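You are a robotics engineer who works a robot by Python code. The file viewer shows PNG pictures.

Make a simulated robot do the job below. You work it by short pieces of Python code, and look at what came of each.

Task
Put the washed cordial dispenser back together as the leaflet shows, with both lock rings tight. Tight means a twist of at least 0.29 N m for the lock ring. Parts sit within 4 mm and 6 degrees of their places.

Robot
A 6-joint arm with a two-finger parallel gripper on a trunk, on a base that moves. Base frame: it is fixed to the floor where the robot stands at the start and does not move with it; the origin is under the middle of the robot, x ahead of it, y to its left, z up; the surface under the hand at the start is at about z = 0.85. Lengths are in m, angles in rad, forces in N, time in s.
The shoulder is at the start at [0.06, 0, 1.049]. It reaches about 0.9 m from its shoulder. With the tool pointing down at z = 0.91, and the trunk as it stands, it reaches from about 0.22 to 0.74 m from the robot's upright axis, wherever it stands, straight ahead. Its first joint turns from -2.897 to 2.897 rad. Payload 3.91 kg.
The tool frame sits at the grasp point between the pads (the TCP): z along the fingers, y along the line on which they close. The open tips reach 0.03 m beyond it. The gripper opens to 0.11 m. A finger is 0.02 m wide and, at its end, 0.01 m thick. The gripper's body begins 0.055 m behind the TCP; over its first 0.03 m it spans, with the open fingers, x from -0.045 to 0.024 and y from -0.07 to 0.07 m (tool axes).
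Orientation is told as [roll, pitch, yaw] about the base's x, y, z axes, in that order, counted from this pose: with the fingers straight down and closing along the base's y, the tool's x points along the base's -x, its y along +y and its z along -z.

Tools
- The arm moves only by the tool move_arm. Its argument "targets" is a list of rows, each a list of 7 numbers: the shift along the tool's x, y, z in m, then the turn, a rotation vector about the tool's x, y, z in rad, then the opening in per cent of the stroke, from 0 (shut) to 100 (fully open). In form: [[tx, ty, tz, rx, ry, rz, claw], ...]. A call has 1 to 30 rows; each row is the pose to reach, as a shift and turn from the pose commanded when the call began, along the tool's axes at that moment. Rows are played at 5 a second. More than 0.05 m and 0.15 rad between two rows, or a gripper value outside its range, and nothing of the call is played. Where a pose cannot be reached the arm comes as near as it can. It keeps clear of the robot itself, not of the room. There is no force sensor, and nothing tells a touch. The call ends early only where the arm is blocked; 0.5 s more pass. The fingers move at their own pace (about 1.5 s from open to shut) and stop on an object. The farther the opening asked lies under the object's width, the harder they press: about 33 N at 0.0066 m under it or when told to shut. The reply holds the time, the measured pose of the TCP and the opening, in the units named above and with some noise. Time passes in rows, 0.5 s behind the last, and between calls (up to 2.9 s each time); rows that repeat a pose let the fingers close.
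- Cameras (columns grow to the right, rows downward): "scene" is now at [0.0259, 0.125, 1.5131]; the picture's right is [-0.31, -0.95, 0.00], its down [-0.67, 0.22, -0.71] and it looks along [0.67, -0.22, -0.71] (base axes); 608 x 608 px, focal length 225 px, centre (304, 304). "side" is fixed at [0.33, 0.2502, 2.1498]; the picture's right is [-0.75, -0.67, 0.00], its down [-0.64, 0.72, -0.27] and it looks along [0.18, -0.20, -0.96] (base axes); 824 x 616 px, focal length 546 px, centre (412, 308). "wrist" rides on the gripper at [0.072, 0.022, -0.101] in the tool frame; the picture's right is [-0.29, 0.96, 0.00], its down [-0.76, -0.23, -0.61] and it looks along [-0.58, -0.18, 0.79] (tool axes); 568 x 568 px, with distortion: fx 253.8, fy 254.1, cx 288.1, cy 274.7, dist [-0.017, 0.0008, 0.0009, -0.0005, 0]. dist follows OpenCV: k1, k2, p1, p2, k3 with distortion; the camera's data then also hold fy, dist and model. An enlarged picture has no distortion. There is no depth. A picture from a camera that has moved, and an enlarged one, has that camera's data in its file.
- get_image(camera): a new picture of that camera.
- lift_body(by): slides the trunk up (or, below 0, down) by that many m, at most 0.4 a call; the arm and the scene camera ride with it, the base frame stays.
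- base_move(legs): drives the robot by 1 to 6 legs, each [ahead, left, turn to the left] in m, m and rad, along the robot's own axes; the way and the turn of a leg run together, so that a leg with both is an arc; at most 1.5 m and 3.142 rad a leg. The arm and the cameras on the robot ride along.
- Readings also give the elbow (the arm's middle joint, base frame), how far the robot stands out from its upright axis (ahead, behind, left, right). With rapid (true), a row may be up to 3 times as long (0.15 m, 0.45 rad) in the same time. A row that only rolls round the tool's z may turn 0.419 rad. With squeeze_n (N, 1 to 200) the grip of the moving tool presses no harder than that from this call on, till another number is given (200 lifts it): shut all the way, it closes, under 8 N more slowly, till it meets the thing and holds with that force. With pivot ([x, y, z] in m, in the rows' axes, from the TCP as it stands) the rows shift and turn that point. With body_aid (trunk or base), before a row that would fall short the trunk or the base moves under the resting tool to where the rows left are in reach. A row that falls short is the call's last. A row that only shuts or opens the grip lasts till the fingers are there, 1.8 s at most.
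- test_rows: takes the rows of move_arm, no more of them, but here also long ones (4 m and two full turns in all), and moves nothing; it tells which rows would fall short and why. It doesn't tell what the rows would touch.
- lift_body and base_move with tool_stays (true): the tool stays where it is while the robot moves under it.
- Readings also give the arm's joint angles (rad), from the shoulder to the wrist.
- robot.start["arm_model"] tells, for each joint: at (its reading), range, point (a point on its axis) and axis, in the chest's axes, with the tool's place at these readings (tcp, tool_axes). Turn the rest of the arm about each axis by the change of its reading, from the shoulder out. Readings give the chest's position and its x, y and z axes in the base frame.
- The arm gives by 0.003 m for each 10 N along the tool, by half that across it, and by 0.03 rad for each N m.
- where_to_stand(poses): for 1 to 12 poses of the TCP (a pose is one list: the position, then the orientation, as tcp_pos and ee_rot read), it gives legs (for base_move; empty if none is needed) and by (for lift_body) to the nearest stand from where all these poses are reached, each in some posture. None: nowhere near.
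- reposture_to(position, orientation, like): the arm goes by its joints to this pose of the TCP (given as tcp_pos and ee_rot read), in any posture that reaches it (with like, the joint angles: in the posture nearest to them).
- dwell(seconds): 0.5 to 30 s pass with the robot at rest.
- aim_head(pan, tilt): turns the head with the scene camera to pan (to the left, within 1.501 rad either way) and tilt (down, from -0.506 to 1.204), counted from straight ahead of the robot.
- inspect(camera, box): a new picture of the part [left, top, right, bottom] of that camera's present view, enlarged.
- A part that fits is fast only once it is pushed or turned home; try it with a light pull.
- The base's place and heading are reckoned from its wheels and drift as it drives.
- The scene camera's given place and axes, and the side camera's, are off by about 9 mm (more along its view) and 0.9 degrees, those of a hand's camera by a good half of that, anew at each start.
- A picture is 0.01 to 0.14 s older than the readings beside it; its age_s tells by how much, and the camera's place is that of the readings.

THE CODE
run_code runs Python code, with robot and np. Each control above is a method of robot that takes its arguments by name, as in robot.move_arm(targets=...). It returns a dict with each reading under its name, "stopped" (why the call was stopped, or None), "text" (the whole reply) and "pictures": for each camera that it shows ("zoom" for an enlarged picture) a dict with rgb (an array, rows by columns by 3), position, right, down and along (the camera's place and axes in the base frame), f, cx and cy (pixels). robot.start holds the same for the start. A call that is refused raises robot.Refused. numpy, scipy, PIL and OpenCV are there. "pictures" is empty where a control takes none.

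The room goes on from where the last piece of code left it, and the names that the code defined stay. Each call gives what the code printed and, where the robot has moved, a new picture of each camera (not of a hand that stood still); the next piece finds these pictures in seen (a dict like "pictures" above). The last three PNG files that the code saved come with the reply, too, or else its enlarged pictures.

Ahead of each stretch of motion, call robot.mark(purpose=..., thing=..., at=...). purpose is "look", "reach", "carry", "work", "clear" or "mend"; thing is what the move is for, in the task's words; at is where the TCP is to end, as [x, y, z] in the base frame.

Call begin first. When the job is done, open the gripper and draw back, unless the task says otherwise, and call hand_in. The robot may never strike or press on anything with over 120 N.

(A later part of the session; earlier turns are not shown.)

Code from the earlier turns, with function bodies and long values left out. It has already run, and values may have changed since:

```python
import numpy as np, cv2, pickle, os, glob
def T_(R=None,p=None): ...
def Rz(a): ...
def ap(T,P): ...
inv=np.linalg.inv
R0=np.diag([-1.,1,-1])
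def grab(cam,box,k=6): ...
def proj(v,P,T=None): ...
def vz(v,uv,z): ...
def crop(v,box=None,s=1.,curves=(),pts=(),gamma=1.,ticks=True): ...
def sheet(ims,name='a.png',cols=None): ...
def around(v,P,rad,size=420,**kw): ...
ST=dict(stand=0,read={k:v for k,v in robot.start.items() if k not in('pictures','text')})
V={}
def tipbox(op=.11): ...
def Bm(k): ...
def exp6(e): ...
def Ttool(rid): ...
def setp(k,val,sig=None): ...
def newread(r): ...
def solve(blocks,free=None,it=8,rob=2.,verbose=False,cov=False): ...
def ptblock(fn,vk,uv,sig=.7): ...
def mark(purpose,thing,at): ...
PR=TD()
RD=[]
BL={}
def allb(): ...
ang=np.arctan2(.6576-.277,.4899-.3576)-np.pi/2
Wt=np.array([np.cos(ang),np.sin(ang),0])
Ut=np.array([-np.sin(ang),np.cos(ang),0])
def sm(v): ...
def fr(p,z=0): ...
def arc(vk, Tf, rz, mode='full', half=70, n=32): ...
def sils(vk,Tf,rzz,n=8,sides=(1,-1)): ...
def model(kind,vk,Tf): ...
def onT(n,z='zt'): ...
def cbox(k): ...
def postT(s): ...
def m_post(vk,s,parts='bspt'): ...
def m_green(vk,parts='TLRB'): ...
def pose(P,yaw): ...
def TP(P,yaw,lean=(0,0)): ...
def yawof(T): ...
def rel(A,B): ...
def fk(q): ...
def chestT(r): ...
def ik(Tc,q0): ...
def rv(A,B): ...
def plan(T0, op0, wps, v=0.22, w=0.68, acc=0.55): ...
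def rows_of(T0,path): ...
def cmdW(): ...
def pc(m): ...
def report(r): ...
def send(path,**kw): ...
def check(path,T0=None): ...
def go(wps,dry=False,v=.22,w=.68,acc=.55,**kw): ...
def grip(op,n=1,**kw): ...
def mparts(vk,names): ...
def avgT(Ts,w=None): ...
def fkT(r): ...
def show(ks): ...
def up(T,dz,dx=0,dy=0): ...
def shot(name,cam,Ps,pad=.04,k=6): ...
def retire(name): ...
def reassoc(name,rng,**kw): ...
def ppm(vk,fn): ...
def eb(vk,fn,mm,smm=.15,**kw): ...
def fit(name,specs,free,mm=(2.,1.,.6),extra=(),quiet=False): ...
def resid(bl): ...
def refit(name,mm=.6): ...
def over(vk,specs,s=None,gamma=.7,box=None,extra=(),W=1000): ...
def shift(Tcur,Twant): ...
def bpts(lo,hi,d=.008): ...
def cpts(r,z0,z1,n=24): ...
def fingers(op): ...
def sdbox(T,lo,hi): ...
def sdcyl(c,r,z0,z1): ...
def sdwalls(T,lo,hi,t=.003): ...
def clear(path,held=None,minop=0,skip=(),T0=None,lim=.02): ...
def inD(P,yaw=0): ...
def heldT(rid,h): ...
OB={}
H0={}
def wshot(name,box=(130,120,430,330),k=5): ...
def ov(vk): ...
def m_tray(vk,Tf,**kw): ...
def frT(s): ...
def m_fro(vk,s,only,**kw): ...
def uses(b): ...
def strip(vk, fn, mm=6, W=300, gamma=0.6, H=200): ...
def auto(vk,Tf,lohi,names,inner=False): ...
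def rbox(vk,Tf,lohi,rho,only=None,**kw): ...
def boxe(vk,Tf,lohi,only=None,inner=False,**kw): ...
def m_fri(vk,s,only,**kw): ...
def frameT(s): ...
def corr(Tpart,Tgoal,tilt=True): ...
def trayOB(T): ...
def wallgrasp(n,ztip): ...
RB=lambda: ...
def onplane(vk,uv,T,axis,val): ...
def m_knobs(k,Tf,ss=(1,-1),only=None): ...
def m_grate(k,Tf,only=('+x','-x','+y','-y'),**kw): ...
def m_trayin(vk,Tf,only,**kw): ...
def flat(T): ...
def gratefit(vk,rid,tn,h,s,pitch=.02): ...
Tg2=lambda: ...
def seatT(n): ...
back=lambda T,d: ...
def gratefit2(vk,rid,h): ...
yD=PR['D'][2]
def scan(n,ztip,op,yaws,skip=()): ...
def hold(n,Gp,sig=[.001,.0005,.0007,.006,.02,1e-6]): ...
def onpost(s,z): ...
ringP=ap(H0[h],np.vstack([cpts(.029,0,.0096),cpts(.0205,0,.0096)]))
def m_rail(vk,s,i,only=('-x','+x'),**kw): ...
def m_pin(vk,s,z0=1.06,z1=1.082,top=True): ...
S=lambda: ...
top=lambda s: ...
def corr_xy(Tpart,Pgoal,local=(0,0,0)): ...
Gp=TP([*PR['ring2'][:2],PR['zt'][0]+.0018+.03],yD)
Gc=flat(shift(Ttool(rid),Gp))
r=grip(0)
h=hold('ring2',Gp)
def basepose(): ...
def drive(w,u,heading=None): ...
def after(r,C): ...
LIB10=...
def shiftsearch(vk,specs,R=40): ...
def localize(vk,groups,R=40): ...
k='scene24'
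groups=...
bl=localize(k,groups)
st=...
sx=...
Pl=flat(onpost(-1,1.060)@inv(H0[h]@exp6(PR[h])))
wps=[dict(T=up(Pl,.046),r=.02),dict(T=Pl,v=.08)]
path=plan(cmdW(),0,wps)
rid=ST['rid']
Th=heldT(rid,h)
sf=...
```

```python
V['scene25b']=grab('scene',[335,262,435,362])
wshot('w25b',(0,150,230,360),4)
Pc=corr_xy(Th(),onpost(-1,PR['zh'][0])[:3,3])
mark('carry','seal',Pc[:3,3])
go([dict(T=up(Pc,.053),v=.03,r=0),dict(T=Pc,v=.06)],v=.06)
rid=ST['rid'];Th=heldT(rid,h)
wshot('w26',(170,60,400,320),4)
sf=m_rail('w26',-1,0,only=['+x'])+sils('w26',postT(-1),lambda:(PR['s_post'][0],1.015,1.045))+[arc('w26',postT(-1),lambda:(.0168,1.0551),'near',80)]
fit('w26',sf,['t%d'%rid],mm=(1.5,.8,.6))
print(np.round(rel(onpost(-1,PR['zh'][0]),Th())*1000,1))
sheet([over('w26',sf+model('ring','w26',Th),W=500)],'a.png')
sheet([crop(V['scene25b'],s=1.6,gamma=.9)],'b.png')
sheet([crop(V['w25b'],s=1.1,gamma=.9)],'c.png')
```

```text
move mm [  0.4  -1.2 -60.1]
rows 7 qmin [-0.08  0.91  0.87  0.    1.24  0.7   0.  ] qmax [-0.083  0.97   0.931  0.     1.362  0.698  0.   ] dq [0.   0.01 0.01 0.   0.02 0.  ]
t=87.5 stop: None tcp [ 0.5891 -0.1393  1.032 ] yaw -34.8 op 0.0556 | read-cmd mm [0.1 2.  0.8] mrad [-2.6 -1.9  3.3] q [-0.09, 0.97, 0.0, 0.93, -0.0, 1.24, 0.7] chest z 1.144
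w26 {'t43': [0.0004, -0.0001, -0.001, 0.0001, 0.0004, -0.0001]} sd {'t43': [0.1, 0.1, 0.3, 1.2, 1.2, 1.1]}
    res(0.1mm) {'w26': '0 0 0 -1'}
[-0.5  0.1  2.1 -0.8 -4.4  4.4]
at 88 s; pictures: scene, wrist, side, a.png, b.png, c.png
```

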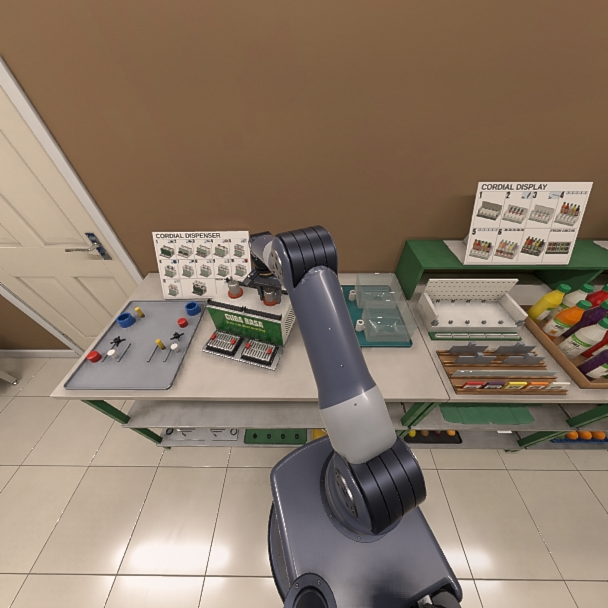

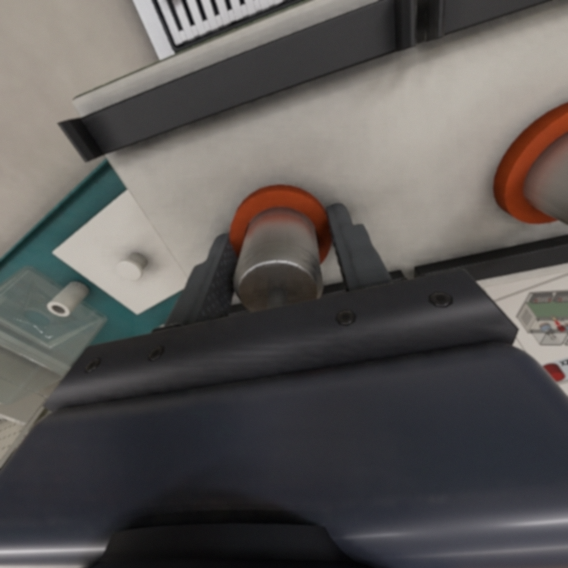

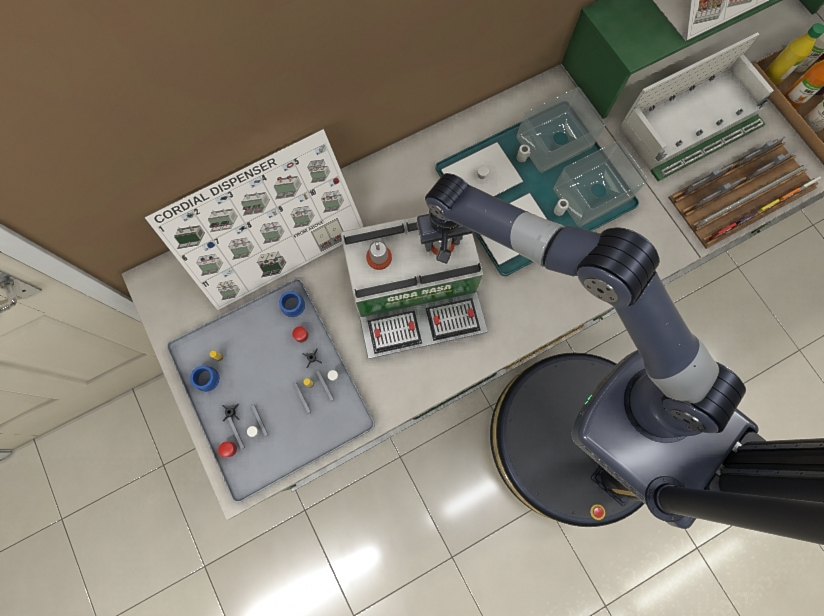

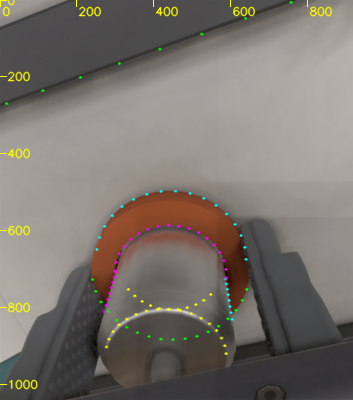

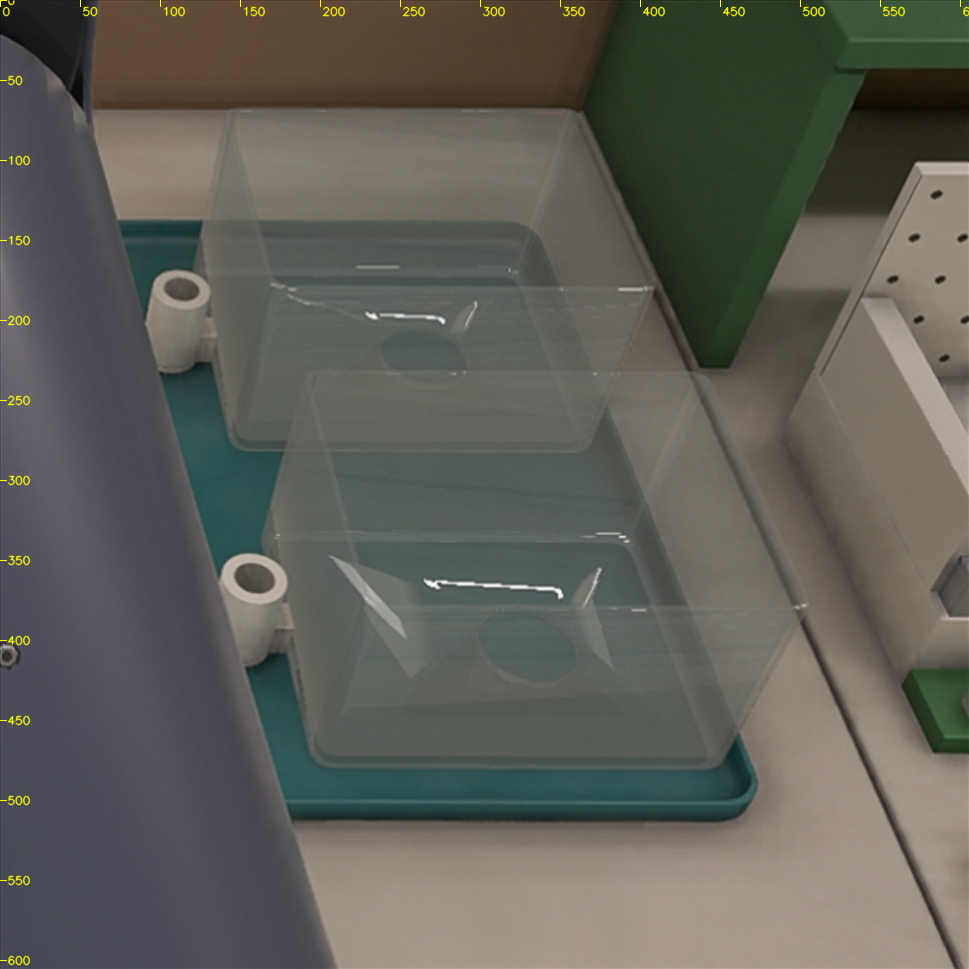

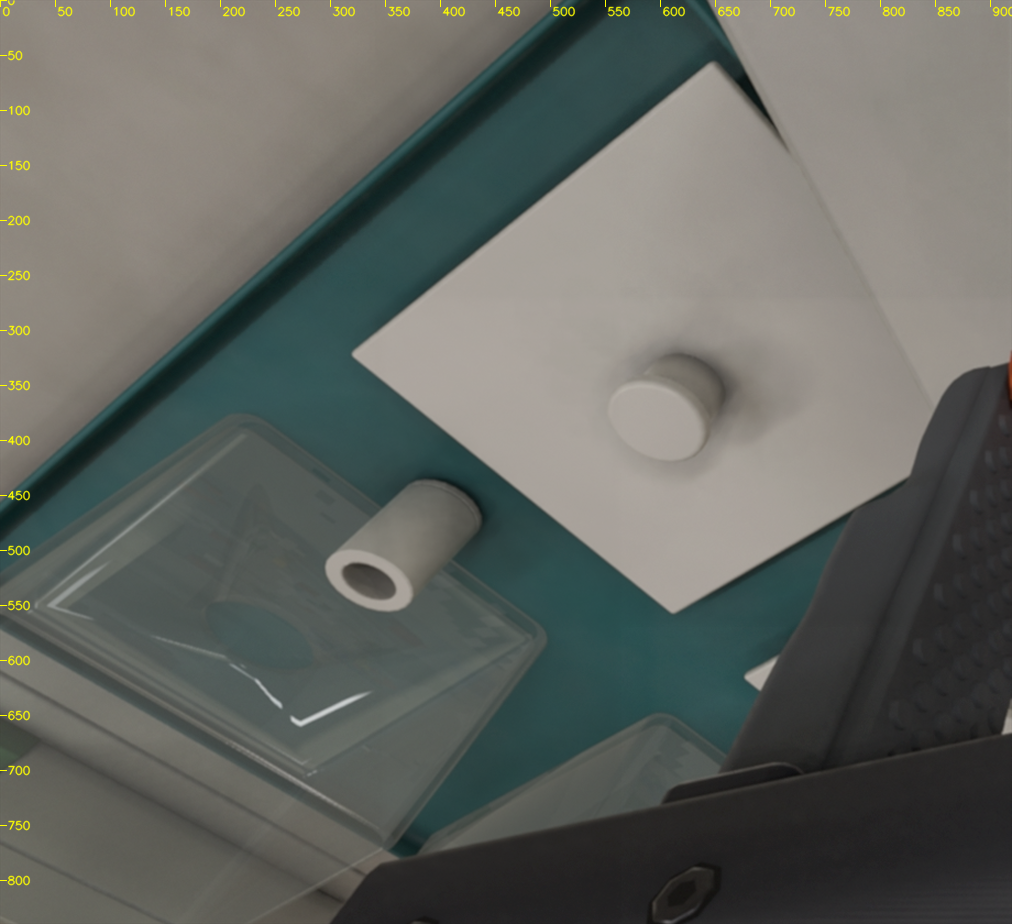

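```python
shot('scene26','scene',[onpost(-1,1.02)[:3,3],onpost(1,1.02)[:3,3]],.04)
V['scene26b']=grab('scene',[335,262,435,362])
fit('sc26',m_rail('scene26',1,0)+m_rail('scene26',-1,0)+m_post('scene26',1,'st')+m_green('scene26','TR'),['s%d'%rid],mm=(2,1.2),quiet=True)
for s in(1,-1):
    n='seal%d'%s;setp(n,[0,0,0],[.0005,.0005,.003]);Tf=lambda s=s,n=n:onpost(s,PR['zh'][0])@T_(p=PR[n])
    fit(None,[arc('scene26',Tf,lambda:(S()[0],0),(-70,30)),arc('scene26',Tf,lambda:(S()[1],S()[2]),(-60,30))],[n],mm=(2,1))
yb=ang-np.pi/2
setp('bowl2',[.4147,-.5805,yb],[.01,.01,.1]);setp('bowl1',[.586,-.636,yb],[.01,.01,.1]);setp('zb',[.8541],.001)
setp('s_bowl',[-.103,.063,.0645,.1055],.003);setp('s_hole',[.0208,.003],.002);setp('s_tap',[-.1235,.0132,.008,.002,.046],.003);setp('r_bowl',[.003,.001],.002)
def m_bowl(vk,Tf,only=None,**kw): return [s+(dict(thr=.6),) for s in rbox(vk,Tf,lambda:([PR['s_bowl'][0],-PR['s_bowl'][2],0],[PR['s_bowl'][1],PR['s_bowl'][2],PR['s_bowl'][3]]),lambda:PR['r_bowl'],only=only,**kw)]
def tapT(Tf): return lambda:Tf()@T_(p=[PR['s_tap'][0],0,0])
def m_tap(vk,Tf,parts='oisb'):
    S=lambda:PR['s_tap'];T=tapT(Tf);o=[]
    if 'o' in parts:o+=[arc(vk,T,lambda:(S()[1],S()[4]),'far',85)]
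    if 'i' in parts:o+=[arc(vk,T,lambda:(S()[2],S()[4]),n=24)]
    if 's' in parts:o+=sils(vk,T,lambda:(S()[1],.02,S()[4]))
    if 'b' in parts:o+=[arc(vk,T,lambda:(S()[1],S()[3]),'near',60)]
    return o
def m_hole(vk,Tf,mode='far'): return [arc(vk,Tf,lambda:(PR['s_hole'][0],0),'far',75)+(dict(thr=.6),),arc(vk,Tf,lambda:(PR['s_hole'][0],PR['s_hole'][1]),'near',75)+(dict(thr=.6),)]
for n in('bowl1','bowl2'):
    Tf=onT(n,'zb');ks=['side0','scene26b']+(['w25b'] if n=='bowl2' else [])
    d=shiftsearch('side0',m_tap('side0',Tf),12),shiftsearch('side0',m_hole('side0',Tf),12);print(d)
    solve([ptblock(lambda:tapT(Tf)()[:3,3],'side0',proj(V['side0'],tapT(Tf)()[:3,3])+d[0]),ptblock(lambda:Tf()[:3,3],'side0',proj(V['side0'],Tf()[:3,3])+d[1])],[n])
fb=['s_bowl','s_hole','s_tap','r_bowl']
for rep,mm in enumerate([(2.,1.5),(1.2,),(1.,)]):
    for n in('bowl1','bowl2'):
        Tf=onT(n,'zb');ks=['side0','scene26b']+(['w25b'] if n=='bowl2' else [])
        fit(n,sum([m_tap(k,Tf)+m_hole(k,Tf)+m_bowl(k,Tf) for k in ks],[]),[n],mm=mm,quiet=rep<2)
    solve(BL['bowl1']+BL['bowl2'],['bowl1','bowl2']+fb)
print([(k,PR[k]) for k in fb])
sheet([over('side0',BL['bowl1']+BL['bowl2'],box='auto',W=850,gamma=.9),over('scene26b',BL['bowl1']+BL['bowl2'],box='auto',W=850,gamma=.9)],'a.png')
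```

```text
None {'seal1': [-0.0002, 0.0002, -0.0001]} sd {'seal1': [0.4, 0.4, 0.5]}
    res(0.1mm) {'scene26': '0 -1'}
None {'seal-1': [-0.0001, 0.0002, 0.0006]} sd {'seal-1': [0.4, 0.3, 0.5]}
    res(0.1mm) {'scene26': '0 0'}
(array([-3., -2.]), array([ 0., -3.]))
(array([-3., -4.]), array([-1., -5.]))
bowl1 {'bowl1': [0.5871, -0.6373, -1.9068]} sd {'bowl1': [0.1, 0.1, 0.9]}
    res(0.1mm) {'side0': '0 -1 0 1 -1 0 -1 3 1 -3 0', 'scene26b': '-2 1 2 1 4 -2 4 -8 -3 0 1'}
bowl2 {'bowl2': [0.4163, -0.5823, -1.9063]} sd {'bowl2': [0.1, 0.0, 0.7]}
    res(0.1mm) {'side0': '0 0 0 1 0 2 -1 1 0 -2 -2', 'scene26b': '-2 0 -3 -1 3 -1 2 _ -1 1 2', 'w25b': '0 1 -1 -1 -2 5 -1 _ 3 2 _'}
[('s_bowl', array([-0.1038,  0.0623,  0.0641,  0.1054])), ('s_hole', array([0.0206, 0.003 ])), ('s_tap', array([-0.1247,  0.0134,  0.0083,  0.0025,  0.0452])), ('r_bowl', array([0.0013, 0.0022]))]
at 88 s; pictures: a.png
```

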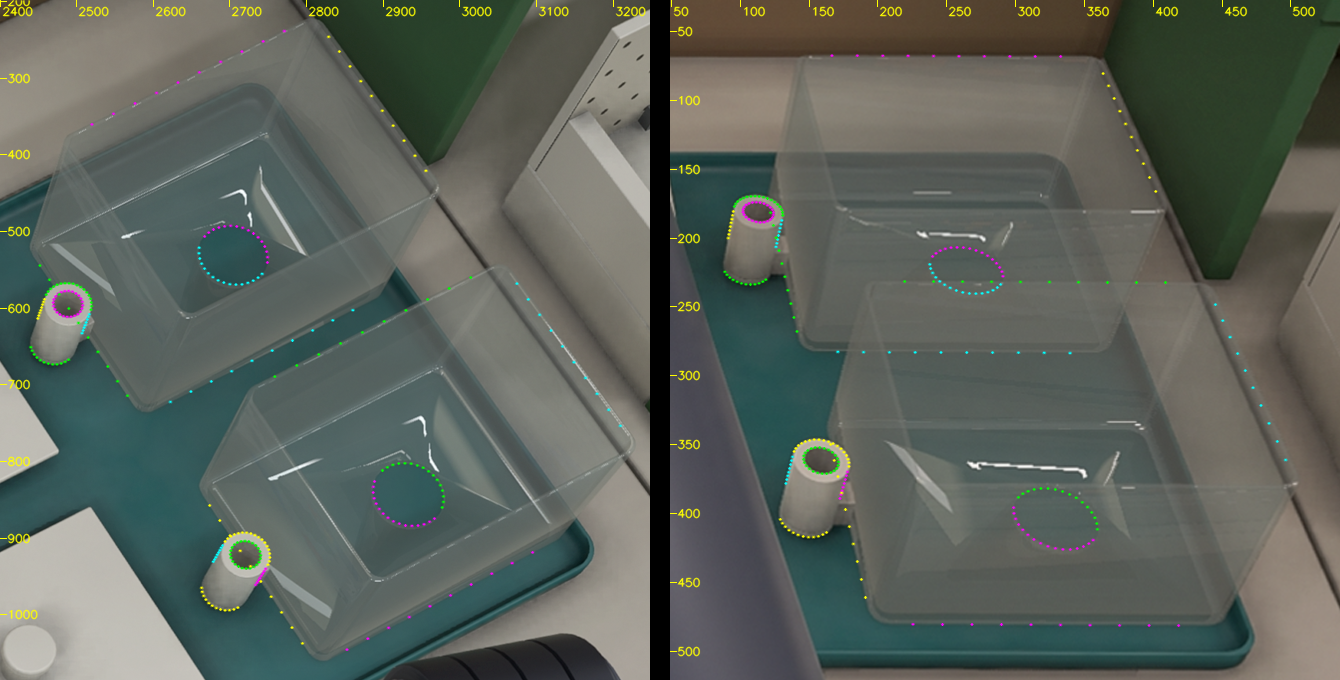

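```python
def bowlOB(T):
    s=PR['s_bowl'];a=sdwalls(T,[s[0],-s[2],0],[s[1],s[2],s[3]]);b=sdcyl(ap(T,[PR['s_tap'][0],0,0]),.0135,T[2,3],T[2,3]+.0455);return lambda P:np.minimum(a(P),b(P))
for n in('bowl1','bowl2'): OB[n]=bowlOB(onT(n,'zb')())
for n in('lid1','lid2'): OB[n]=(lambda a,b:(lambda P:np.minimum(a(P),b(P))))(sdbox(onT(n,'zl')(),[-.086,-.066,-.015],[.086,.066,.003]),sdcyl(PR[n],.014,.87,.90))
a=vz(V['scene26b'],np.array([697,366])/1.6,.85);print('cabinet corner',a@Wt,a@Ut)
OB['cabinet']=sdbox(fr([0,0,ang]),[a@Wt,-1.2,.8],[1.1,a@Ut,1.12])
GB=T_(R0,[-.026,-PR['s_bowl'][2]+.0015,PR['s_bowl'][3]-.03])
Gp=onT('bowl2','zb')()@GB
wps=[dict(T=up(cmdW(),.115),r=.045),dict(T=up(Gp,.15),r=.07,op=pc(.028)),dict(T=up(Gp,.072))]
path=plan(cmdW(),pc(.072),wps);print(check(path));op0=ST['op'];ST['op']=pc(.072);m=clear(path+[(Gp,pc(.028))],skip=['table']);ST['op']=op0
assert m>.0015
mark('clear','seal',up(cmdW(),.1)[:3,3])
grip(pc(.072))
mark('reach','bowl',Gp[:3,3])
go(wps);rid=ST['rid']
wshot('w27',(200,0,480,300),4)
shot('side27','side',[onpost(1,1.02)[:3,3],onpost(-1,1.02)[:3,3]],.05)
Tf=onT('bowl2','zb')
sheet([over('w27',m_bowl('w27',Tf,only=['-yT','-yB','+yB','-xB','-xT','+xB'])+m_tap('w27',Tf)+m_hole('w27',Tf),W=900,gamma=1,extra=[ap(Gp,c) for c in tipbox(.028)]),over('side27',sum([model('ring','side27',lambda s=s:onpost(s,PR['zh'][0])) for s in(1,-1)],[]),W=600)],'a.png')
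```

```text
cabinet corner 0.7640112742202834 -0.5448238714854938
rows 17 qmin [-0.08  0.62  0.83  0.    0.98  0.7   0.  ] qmax [0.759 0.958 1.362 0.001 1.459 1.159 0.   ] dq [0.08 0.06 0.11 0.   0.1  0.06]
True
clear mm: {'body-pinR': np.float64(3.5), 'fing-house': np.float64(4.3), 'fing-bowl2': np.float64(12.5), 'fing-postR': np.float64(16.0)}
t=88.1 stop: None tcp [ 0.5887 -0.1393  1.032 ] yaw -34.8 op 0.0716 | read-cmd mm [-0.3  2.   0.8] mrad [-2.6 -1.9  3.3] q [-0.09, 0.97, 0.0, 0.93, -0.0, 1.24, 0.7] chest z 1.144
rows 17 qmin [-0.08  0.62  0.83  0.    0.98  0.7   0.  ] qmax [0.759 0.958 1.361 0.001 1.459 1.159 0.   ] dq [0.08 0.06 0.11 0.   0.1  0.06]
t=92.9 stop: None tcp [ 0.3655 -0.5348  1.003 ] yaw -109.1 op 0.0276 | read-cmd mm [-0.2  2.4  1.5] mrad [1.3 3.8 2.7] q [0.75, 0.8, 0.0, 1.36, 0.0, 0.98, 1.16] chest z 1.143
at 93 s; pictures: scene, wrist, side, a.png
```

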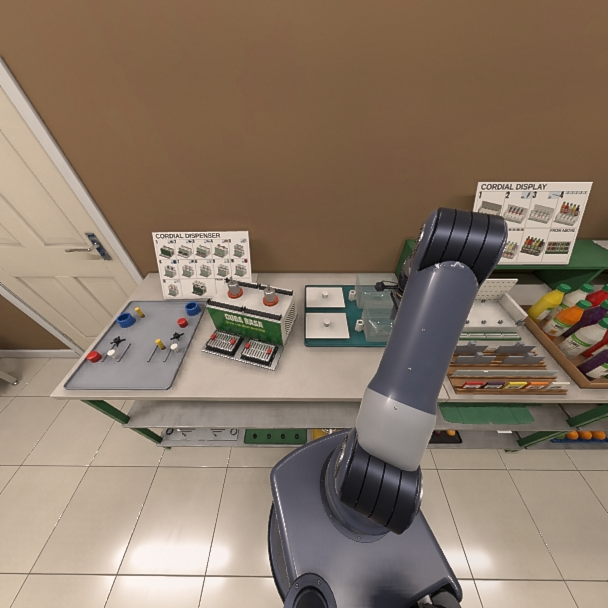

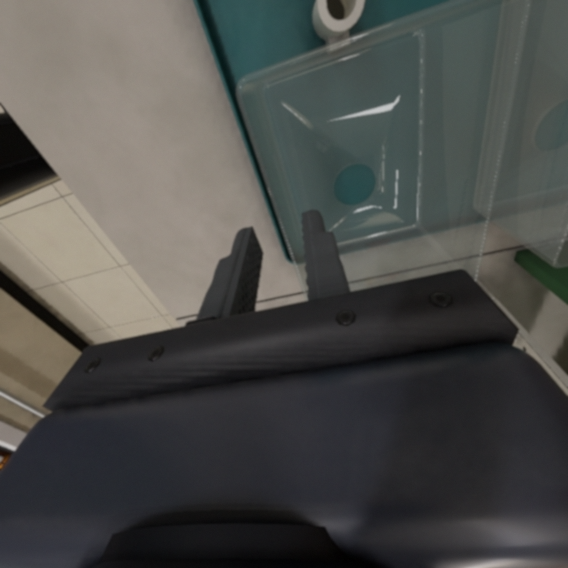

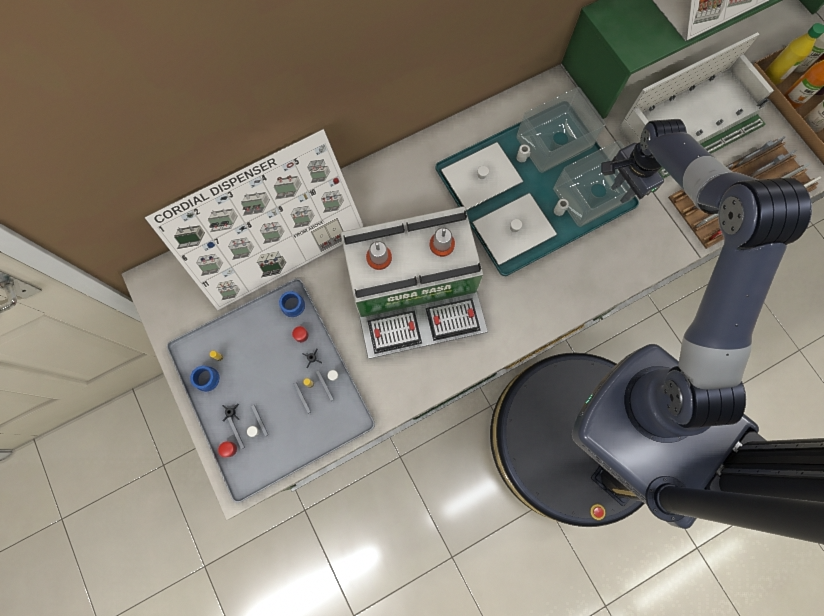

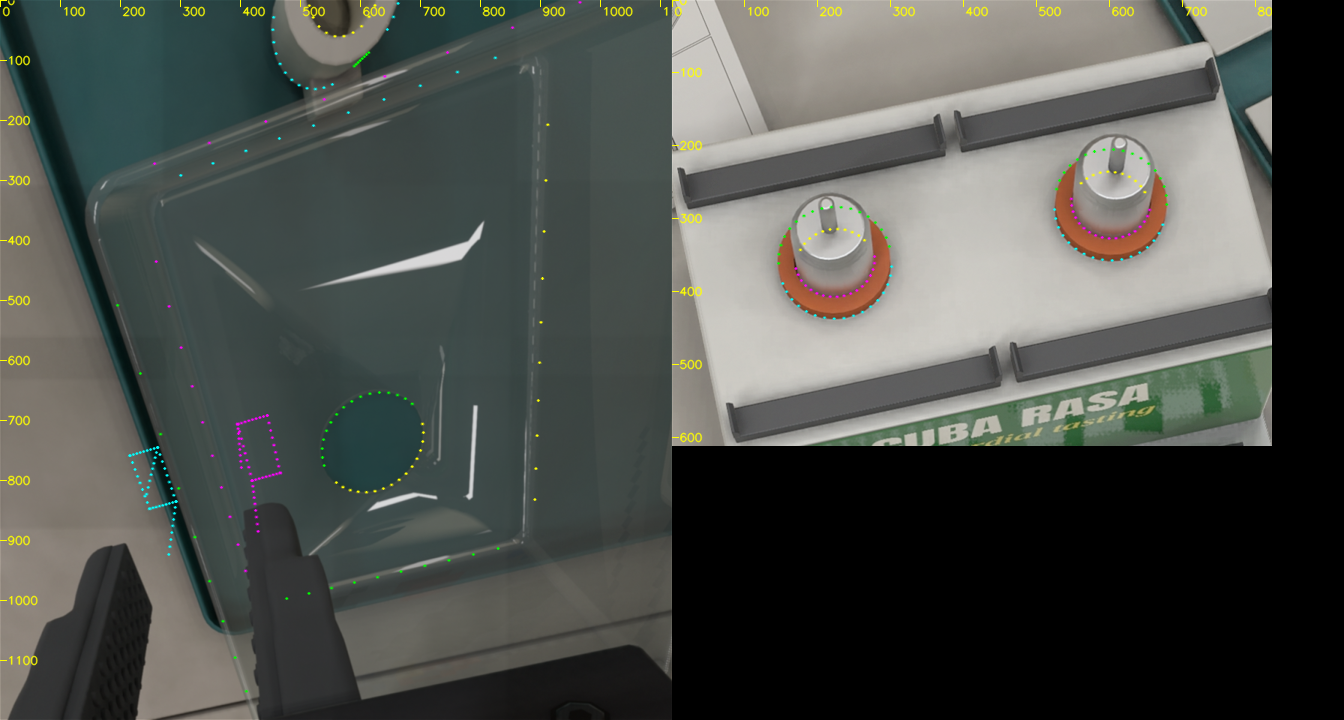

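```python
def recal(n=8):
    rs=[(i,x) for i,x in enumerate(RD) if x['stand']==ST['stand'] and 'cmd' in x and 'avg' in x and not x.get('load')][-n:]
    d=np.mean([(x['T']@exp6(PR['t%d'%i]))[:3,3]-x['cmd'][:3,3] for i,x in rs],0);print('cmd offset',np.round(d*1000,1),len(rs))
    for x in RD:
        if x['stand']==ST['stand'] and 'cmd' in x: x['cmd'][:3,3]+=d
    ST['cmd']=T_(p=d)@ST['cmd']
sw=m_hole('w27',Tf)+m_tap('w27',Tf,'ib')+m_bowl('w27',Tf,only=['-yT'],ab=(.05,.6))
fit('w27',sw,['t%d'%rid],mm=(1.5,1,.6))
recal()
Gp=onT('bowl2','zb')()@GB;Gc=flat(shift(Ttool(rid),Gp))
mark('reach','bowl',Gp[:3,3])
go([dict(T=Gc,v=.09)],v=.1)
r=grip(0);assert .001<r['opening']<.005
rid=ST['rid']
wshot('w28',(220,20,500,290),4)
sheet([over('w28',m_bowl('w28',Tf,only=['-yT','-yB','+yB','-xB','+xB'])+m_hole('w28',Tf),W=800,gamma=1)],'a.png')
```

```text
w27 {'t45': [-0.0002, 0.0007, 0.0004, 0.0011, -0.0007, -0.0001]} sd {'t45': [0.2, 0.2, 0.3, 1.0, 1.1, 0.9]}
    res(0.1mm) {'w27': '0 -1 -1 1 -5'}
cmd offset [-0.2  1.5  0.9] 3
rows 5 qmin [0.75 0.81 1.37 0.   0.83 1.16 0.  ] qmax [0.756 0.932 1.382 0.    0.956 1.157 0.   ] dq [0.   0.03 0.01 0.   0.04 0.  ]
t=94.3 stop: None tcp [ 0.3634 -0.5382  0.9274] yaw -109.1 op 0.0276 | read-cmd mm [-1.6 -0.9 -2.4] mrad [3.2 3.1 5.1] q [0.76, 0.94, 0.0, 1.38, 0.0, 0.83, 1.15] chest z 1.143
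t=95.1 stop: None tcp [ 0.3638 -0.5376  0.9309] yaw -109.2 op 0.003 | read-cmd mm [-1.2 -0.3  1.1] mrad [0.  0.  3.1] q [0.76, 0.93, 0.0, 1.38, 0.0, 0.83, 1.15] chest z 1.143
at 95 s; pictures: scene, wrist, side, a.png
```

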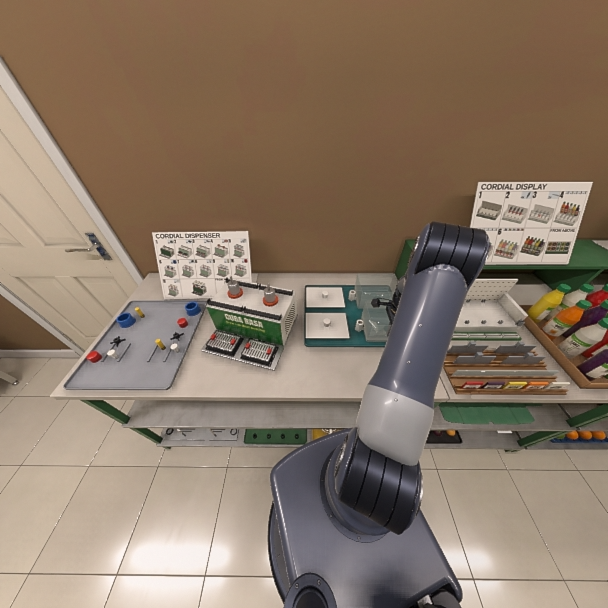

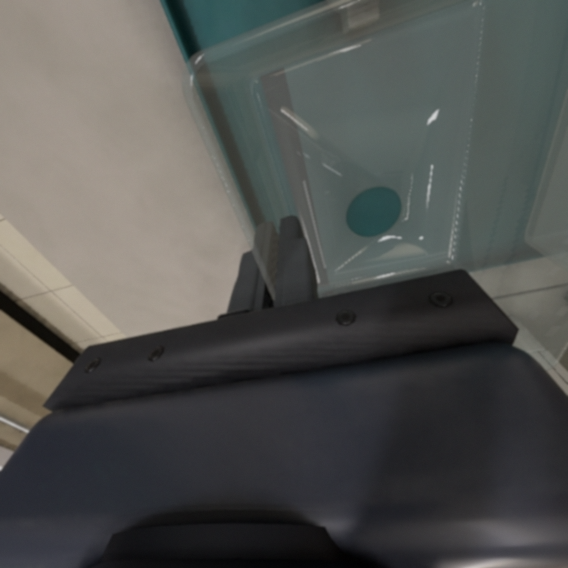

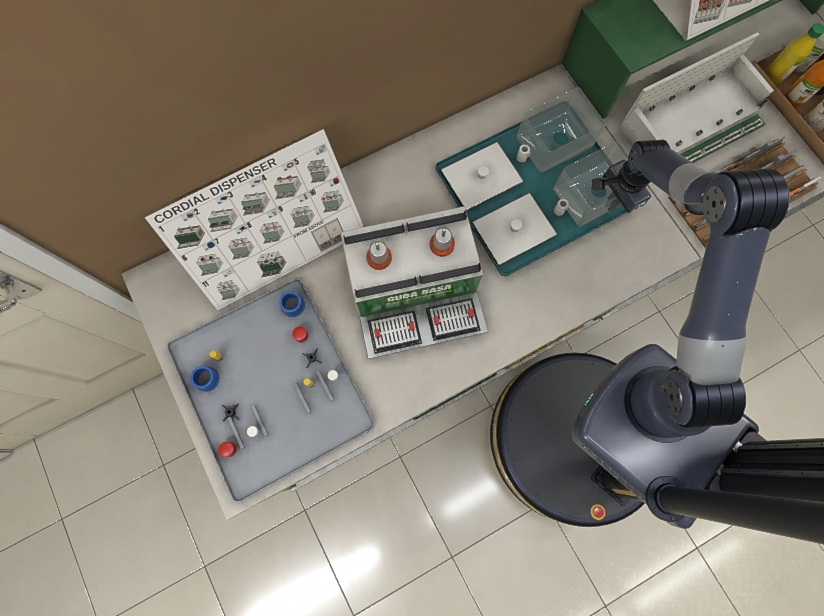

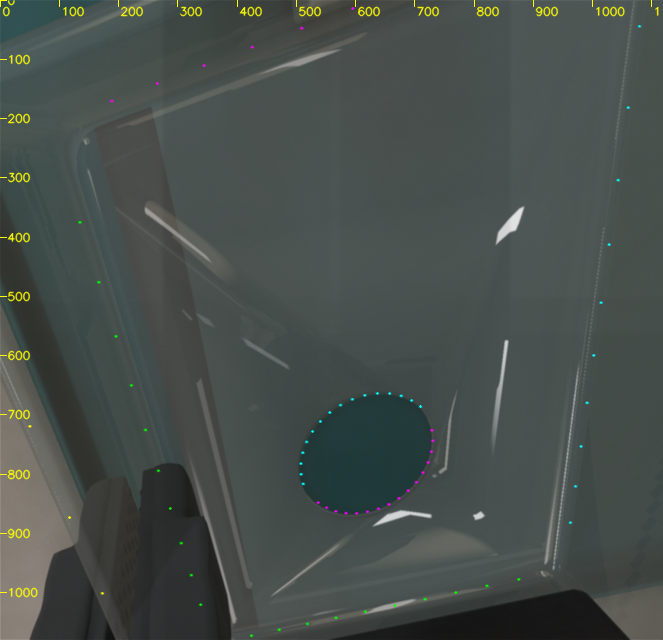

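```python
h='h_bowl2';H0[h]=inv(GB);setp(h,np.zeros(6),[.001,.001,.001,.03,.02,.006]);OB.pop('bowl2')
s_=PR['s_bowl']
def bowlpts():
    P=bpts([s_[0],-s_[2],0],[s_[1],s_[2],s_[3]],.008);P=P[(P[:,2]<.1)|(np.abs(P[:,1])>.063)|(P[:,0]<s_[0]+.001)|(P[:,0]>s_[1]-.001)]
    P=P[(P[:,2]>0)|(np.hypot(P[:,0],P[:,1])>.0206)];return np.vstack([P,cpts(.0206,0,.003),cpts(.0135,0,.045)+[PR['s_tap'][0],0,0]])
bowlP=ap(H0[h],bowlpts())
Pl=onpost(1,1.068)@GB
wps=[dict(T=up(cmdW(),.17),r=.08),dict(T=TP([.44,-.37,1.185],np.radians(-85)),r=.1),dict(T=up(Pl,.042),r=.016),dict(T=Pl,v=.06)]
path=plan(cmdW(),0,wps,v=.2,w=.6,acc=.4);print(check(path))
assert clear(path[1:],bowlP,.003,T0=path[0][0],skip=['table'])>.008
mark('carry','bowl',(onpost(1,1.0095)@GB)[:3,3])
go(wps,v=.2,w=.6,acc=.4);rid=ST['rid'];Th=heldT(rid,h)
wshot('w29',(170,0,500,300),4)
shot('scene29','scene',[ap(Th(),p) for p in([-.125,0,0],[.06,.06,.1],[.06,-.06,.1],[0,0,-.06])],.03)
shot('side29','side',[ap(Th(),p) for p in([-.125,0,0],[.06,.06,.1],[.06,-.06,.1],[-.1,.06,0])],.03)
def ovb(k,s): return m_bowl(k,Th)+m_hole(k,Th)+m_tap(k,Th)+m_pin(k,s)+m_post(k,s,'t')
sheet([over('w29',ovb('w29',1)+m_rail('w29',1,0),W=900,gamma=1)],'a.png')
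sheet([over(k,ovb(k,1),W=780,gamma=1,box='auto') for k in('scene29','side29')],'b.png')
```

```text
rows 24 qmin [-0.22  0.51  0.41 -0.    0.84  0.83  0.  ] qmax [0.756 1.017 1.382 0.    1.729 1.174 0.   ] dq [0.08 0.09 0.16 0.   0.09 0.04]
True
clear mm: {'held-postL': np.float64(12.5), 'held-pinL': np.float64(15.7)}
rows 24 qmin [-0.22  0.51  0.41 -0.    0.84  0.83  0.  ] qmax [0.756 1.017 1.382 0.    1.729 1.174 0.   ] dq [0.08 0.09 0.16 0.   0.09 0.04]
t=100.8 stop: None tcp [ 0.6136 -0.0566  1.1425] yaw -35.3 op 0.003 | read-cmd mm [-1.2  0.4 -0.9] mrad [-5.2  1.3 -4.7] q [-0.22, 1.01, 0.0, 0.51, -0.0, 1.62, 0.83] chest z 1.143
at 101 s; pictures: scene, wrist, side, a.png, b.png
```

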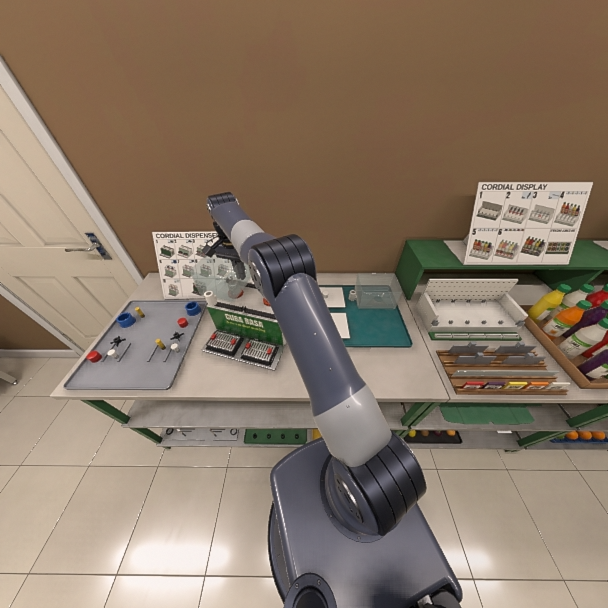

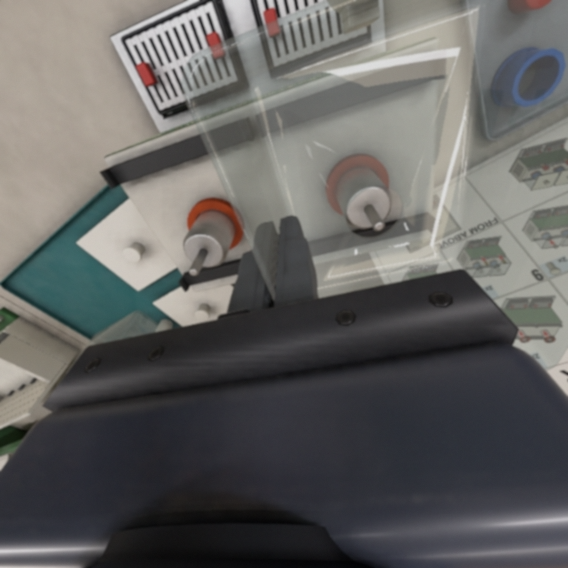

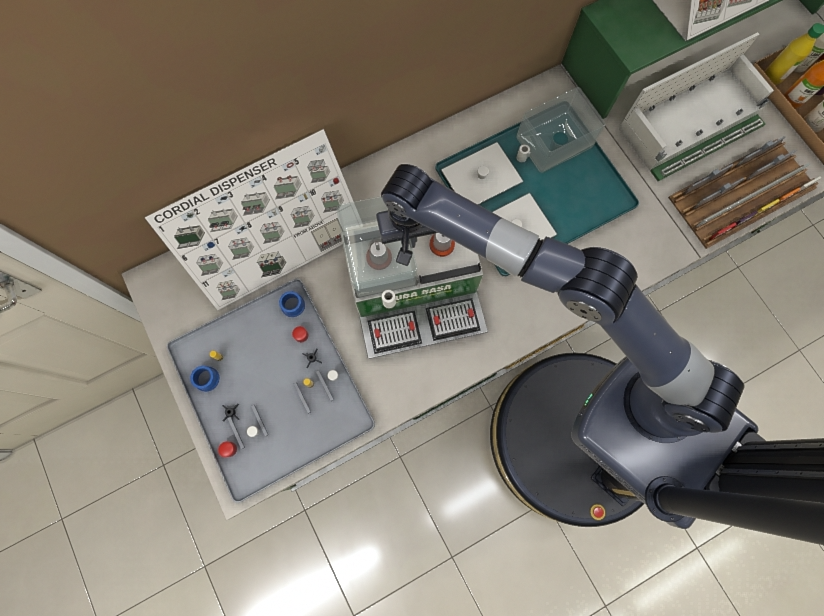

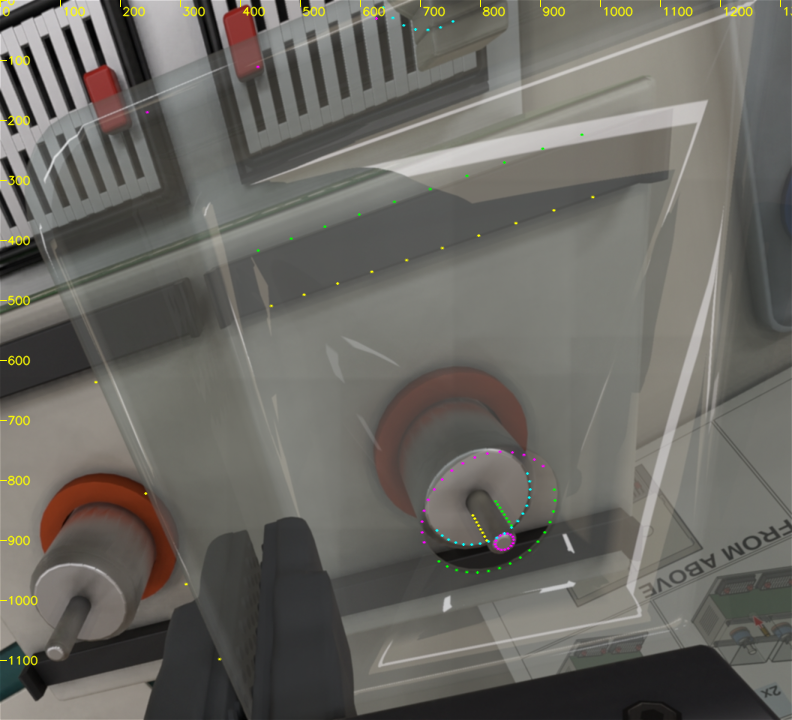

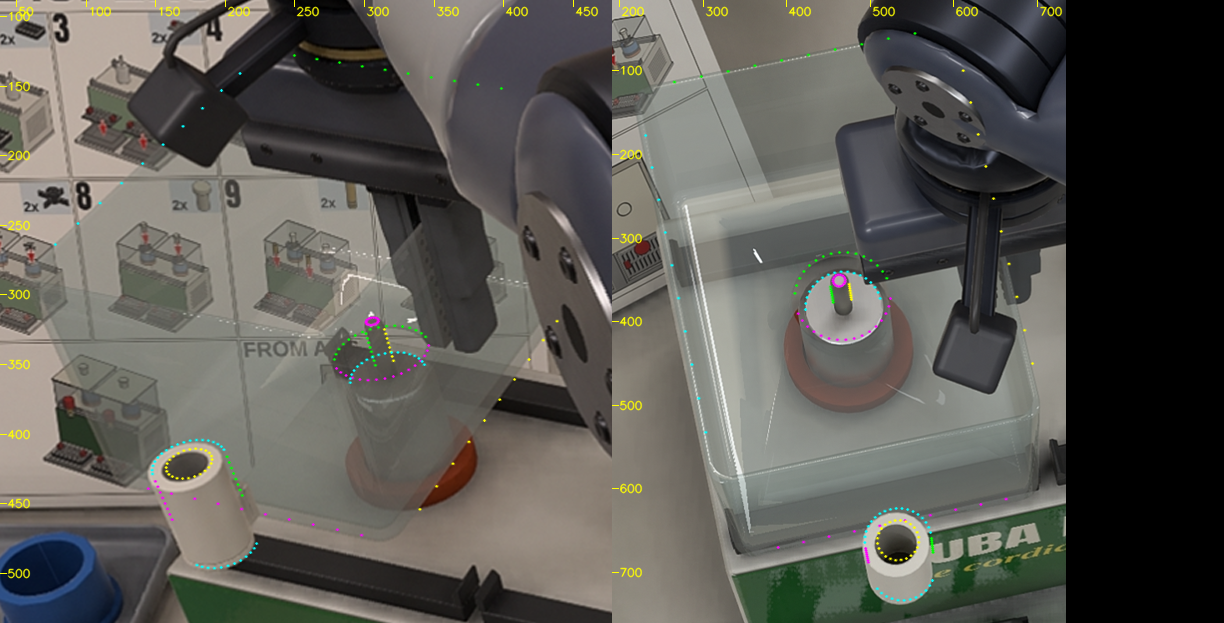

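```python
def sealT(s): return lambda:onpost(s,PR['zh'][0])
def m_seal(k,s,a=(-70,70)): return [arc(k,sealT(s),lambda:(PR['s_ring'][0],0),a)]
sf=m_pin('w29',-1,1.07,1.08,False)+sils('w29',postT(-1),lambda:(PR['s_post'][0],1.02,1.048),sides=(1,-1))+m_pin('w29',1,1.062,1.075,False)+m_rail('w29',1,0,only=['+x'])+m_rail('w29',-1,0,only=['+x'],ab=(.5,.9))+[arc('w29',postT(-1),lambda:(.0168,1.0551),(-60,60))]
fit('w29',sf,['t%d'%rid],mm=(1.5,1,.6))
fit('sc29',m_pin('scene29',1,1.065,1.082,False)+m_rail('scene29',1,0,only=['-x'],ab=(.1,.6))+m_green('scene29','T')+m_seal('scene29',1,(-20,70))+m_rail('scene29',-1,0,only=['-x'],ab=(.75,.95)),['s%d'%rid],mm=(2,1.2))
st=m_hole('w29',Th)+m_hole('side29',Th)+m_tap('side29',Th)+m_tap('scene29',Th)+m_bowl('side29',Th,only=['+x'],ab=(.45,.9))+m_bowl('side29',Th,only=['+y'])+m_bowl('side29',Th,only=['-x'],ab=(.1,.35))+m_bowl('scene29',Th,only=['-x'],ab=(.05,.35))+m_bowl('scene29',Th,only=['-y'],ab=(.05,.5))
fit(h,st,[h],mm=(2.5,1.5,.8))
solve(BL['w29']+BL['sc29']+BL[h],[h,'t%d'%rid,'s%d'%rid]);resid(h)
print(np.round(rel(onpost(1,1.0555),Th())*1000,1))
sheet([around(V[k],ap(Th(),p),r_,330,gamma=1,curves=[s[1]() for s in st+sf if s[0]==k]) for k,p,r_ in[('w29',[0,0,0],.03),('side29',[0,0,0],.03),('side29',[-.125,0,.03],.03),('scene29',[-.125,0,.025],.035)]],'a.png')
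```

```text
w29 {'t48': [0.0004, 0.0003, -0.0011, 0.0001, 0.0002, -0.0008]} sd {'t48': [0.1, 0.1, 0.3, 1.1, 1.0, 0.7]}
    res(0.1mm) {'w29': '0 0 -1 1 0 0 0 0 -1'}
sc29 {'s48': [-0.0001, 0.0001, -0.0, -0.0, 0.0, -0.0]} sd {'s48': [0.5, 0.4, 0.9, 0.5, 0.5, 0.5]}
    res(0.1mm) {'scene29': '-1 0 -1 1 1 0'}
h_bowl2 {'h_bowl2': [-0.0007, 0.0008, -0.0011, 0.0133, -0.0046, -0.0058]} sd {'h_bowl2': [0.1, 0.1, 0.2, 1.4, 1.2, 0.8]}
    res(0.1mm) {'w29': '-1 0', 'side29': '1 -3 0 -1 2 0 -1 -5 -1 3', 'scene29': '2 1 -3 0 0 -1 0'}
    res(0.1mm) {'w29': '0 0', 'side29': '1 -2 0 -1 2 0 -1 -5 -1 2', 'scene29': '2 1 -3 1 -1 -1 1'}
[-1.7  0.7 11.6  7.5 -6.8 -9.1]
at 101 s; pictures: a.png
```

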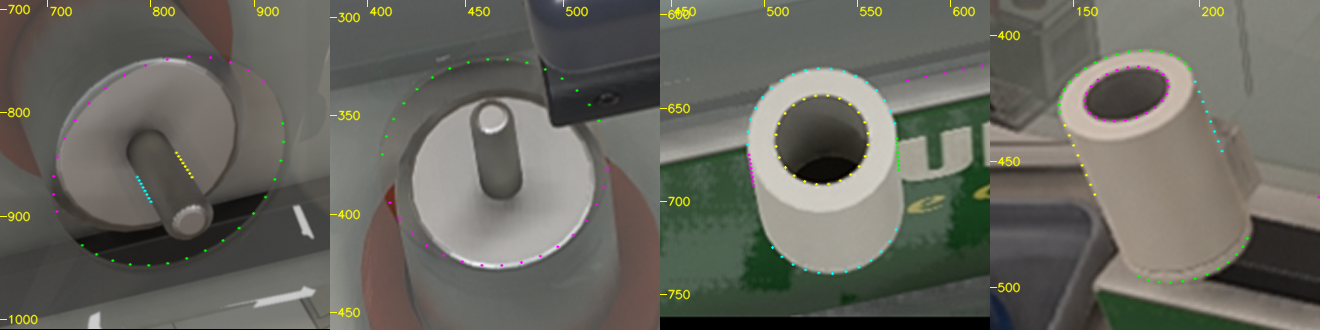

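```python
zB=PR['zh'][0]+PR['s_ring'][2]
Pc=corr(Th(),onpost(1,zB))
mark('carry','bowl',Pc[:3,3])
go([dict(T=up(Pc,.051),v=.025,r=0),dict(T=up(Pc,.04),v=.025,r=0),dict(T=up(Pc,.014),v=.05,r=0),dict(T=up(Pc,-.0005),v=.03)],v=.05)
rid=ST['rid'];Th=heldT(rid,h)
wshot('w30',(150,0,480,300),4)
shot('scene30','scene',[ap(Th(),p) for p in([-.125,0,0],[.06,.06,.1],[.06,-.06,.1],[0,0,-.03])],.03)
shot('side30','side',[ap(Th(),p) for p in([-.125,0,0],[.06,.06,.1],[.06,-.06,.1],[-.1,.06,0])],.03)
def bowlcheck(n,s,ksc,ksi):
    setp(n,np.zeros(6),[.002,.002,.005,.03,.03,.03]);Tb=lambda:onpost(s,zB)@exp6(PR[n])
    st=m_tap(ksi,Tb)+m_tap(ksc,Tb)+m_bowl(ksi,Tb,only=['+x'],ab=(.45,.9))+m_bowl(ksi,Tb,only=['+y'])+m_bowl(ksi,Tb,only=['-x'],ab=(.1,.35))+m_bowl(ksc,Tb,only=['-x'],ab=(.05,.35))+m_bowl(ksc,Tb,only=['+y'],ab=(.1,.6))
    fit(n,st,[n],mm=(2.5,1.5,.8));print('bowl vs place',np.round(PR[n]*1000,1));return st
fit('sc30',m_green('scene30','T',)+m_rail('scene30',-1,0,only=['-x'],ab=(.6,.95))+m_seal('scene30',1,(-20,70))+m_pin('scene30',1,1.065,1.082,False),['s%d'%rid],mm=(2,1.2))
st=bowlcheck('bowlL',1,'scene30','side30')
sheet([over(k,st,W=780,gamma=1,box='auto') for k in('scene30','side30')],'b.png')
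```

```text
move mm/mrad [  1.   -1.6 -57.5  -2.3   9.9   9.1]
rows 9 qmin [-0.21  1.02  0.5   0.    1.5   0.81  0.  ] qmax [-0.21   1.053  0.601  0.     1.627  0.819  0.   ] dq [0.   0.01 0.02 0.   0.03 0.  ]
t=103.1 stop: None tcp [ 0.6167 -0.0597  1.0855] yaw -34.5 op 0.003 | read-cmd mm [-0.2 -0.8 -0.5] mrad [ 1.4 -9.3  0.2] q [-0.21, 1.04, 0.0, 0.62, 0.0, 1.48, 0.82] chest z 1.143
sc30 {'s49': [0.0, -0.0, 0.0001, -0.0, 0.0, -0.0]} sd {'s49': [0.5, 0.4, 0.9, 0.5, 0.5, 0.5]}
    res(0.1mm) {'scene30': '1 0 0 0 0'}
bowlL {'bowlL': [0.0005, 0.0005, 0.0004, 0.0018, 0.0047, 0.0118]} sd {'bowlL': [0.1, 0.4, 0.3, 3.7, 2.7, 2.4]}
    res(0.1mm) {'side30': '0 -1 0 0 1 -6 2 2', 'scene30': '0 1 -1 2 0 1 0'}
bowl vs place [ 0.5  0.5  0.4  1.8  4.7 11.8]
at 103 s; pictures: scene, wrist, side, b.png
```

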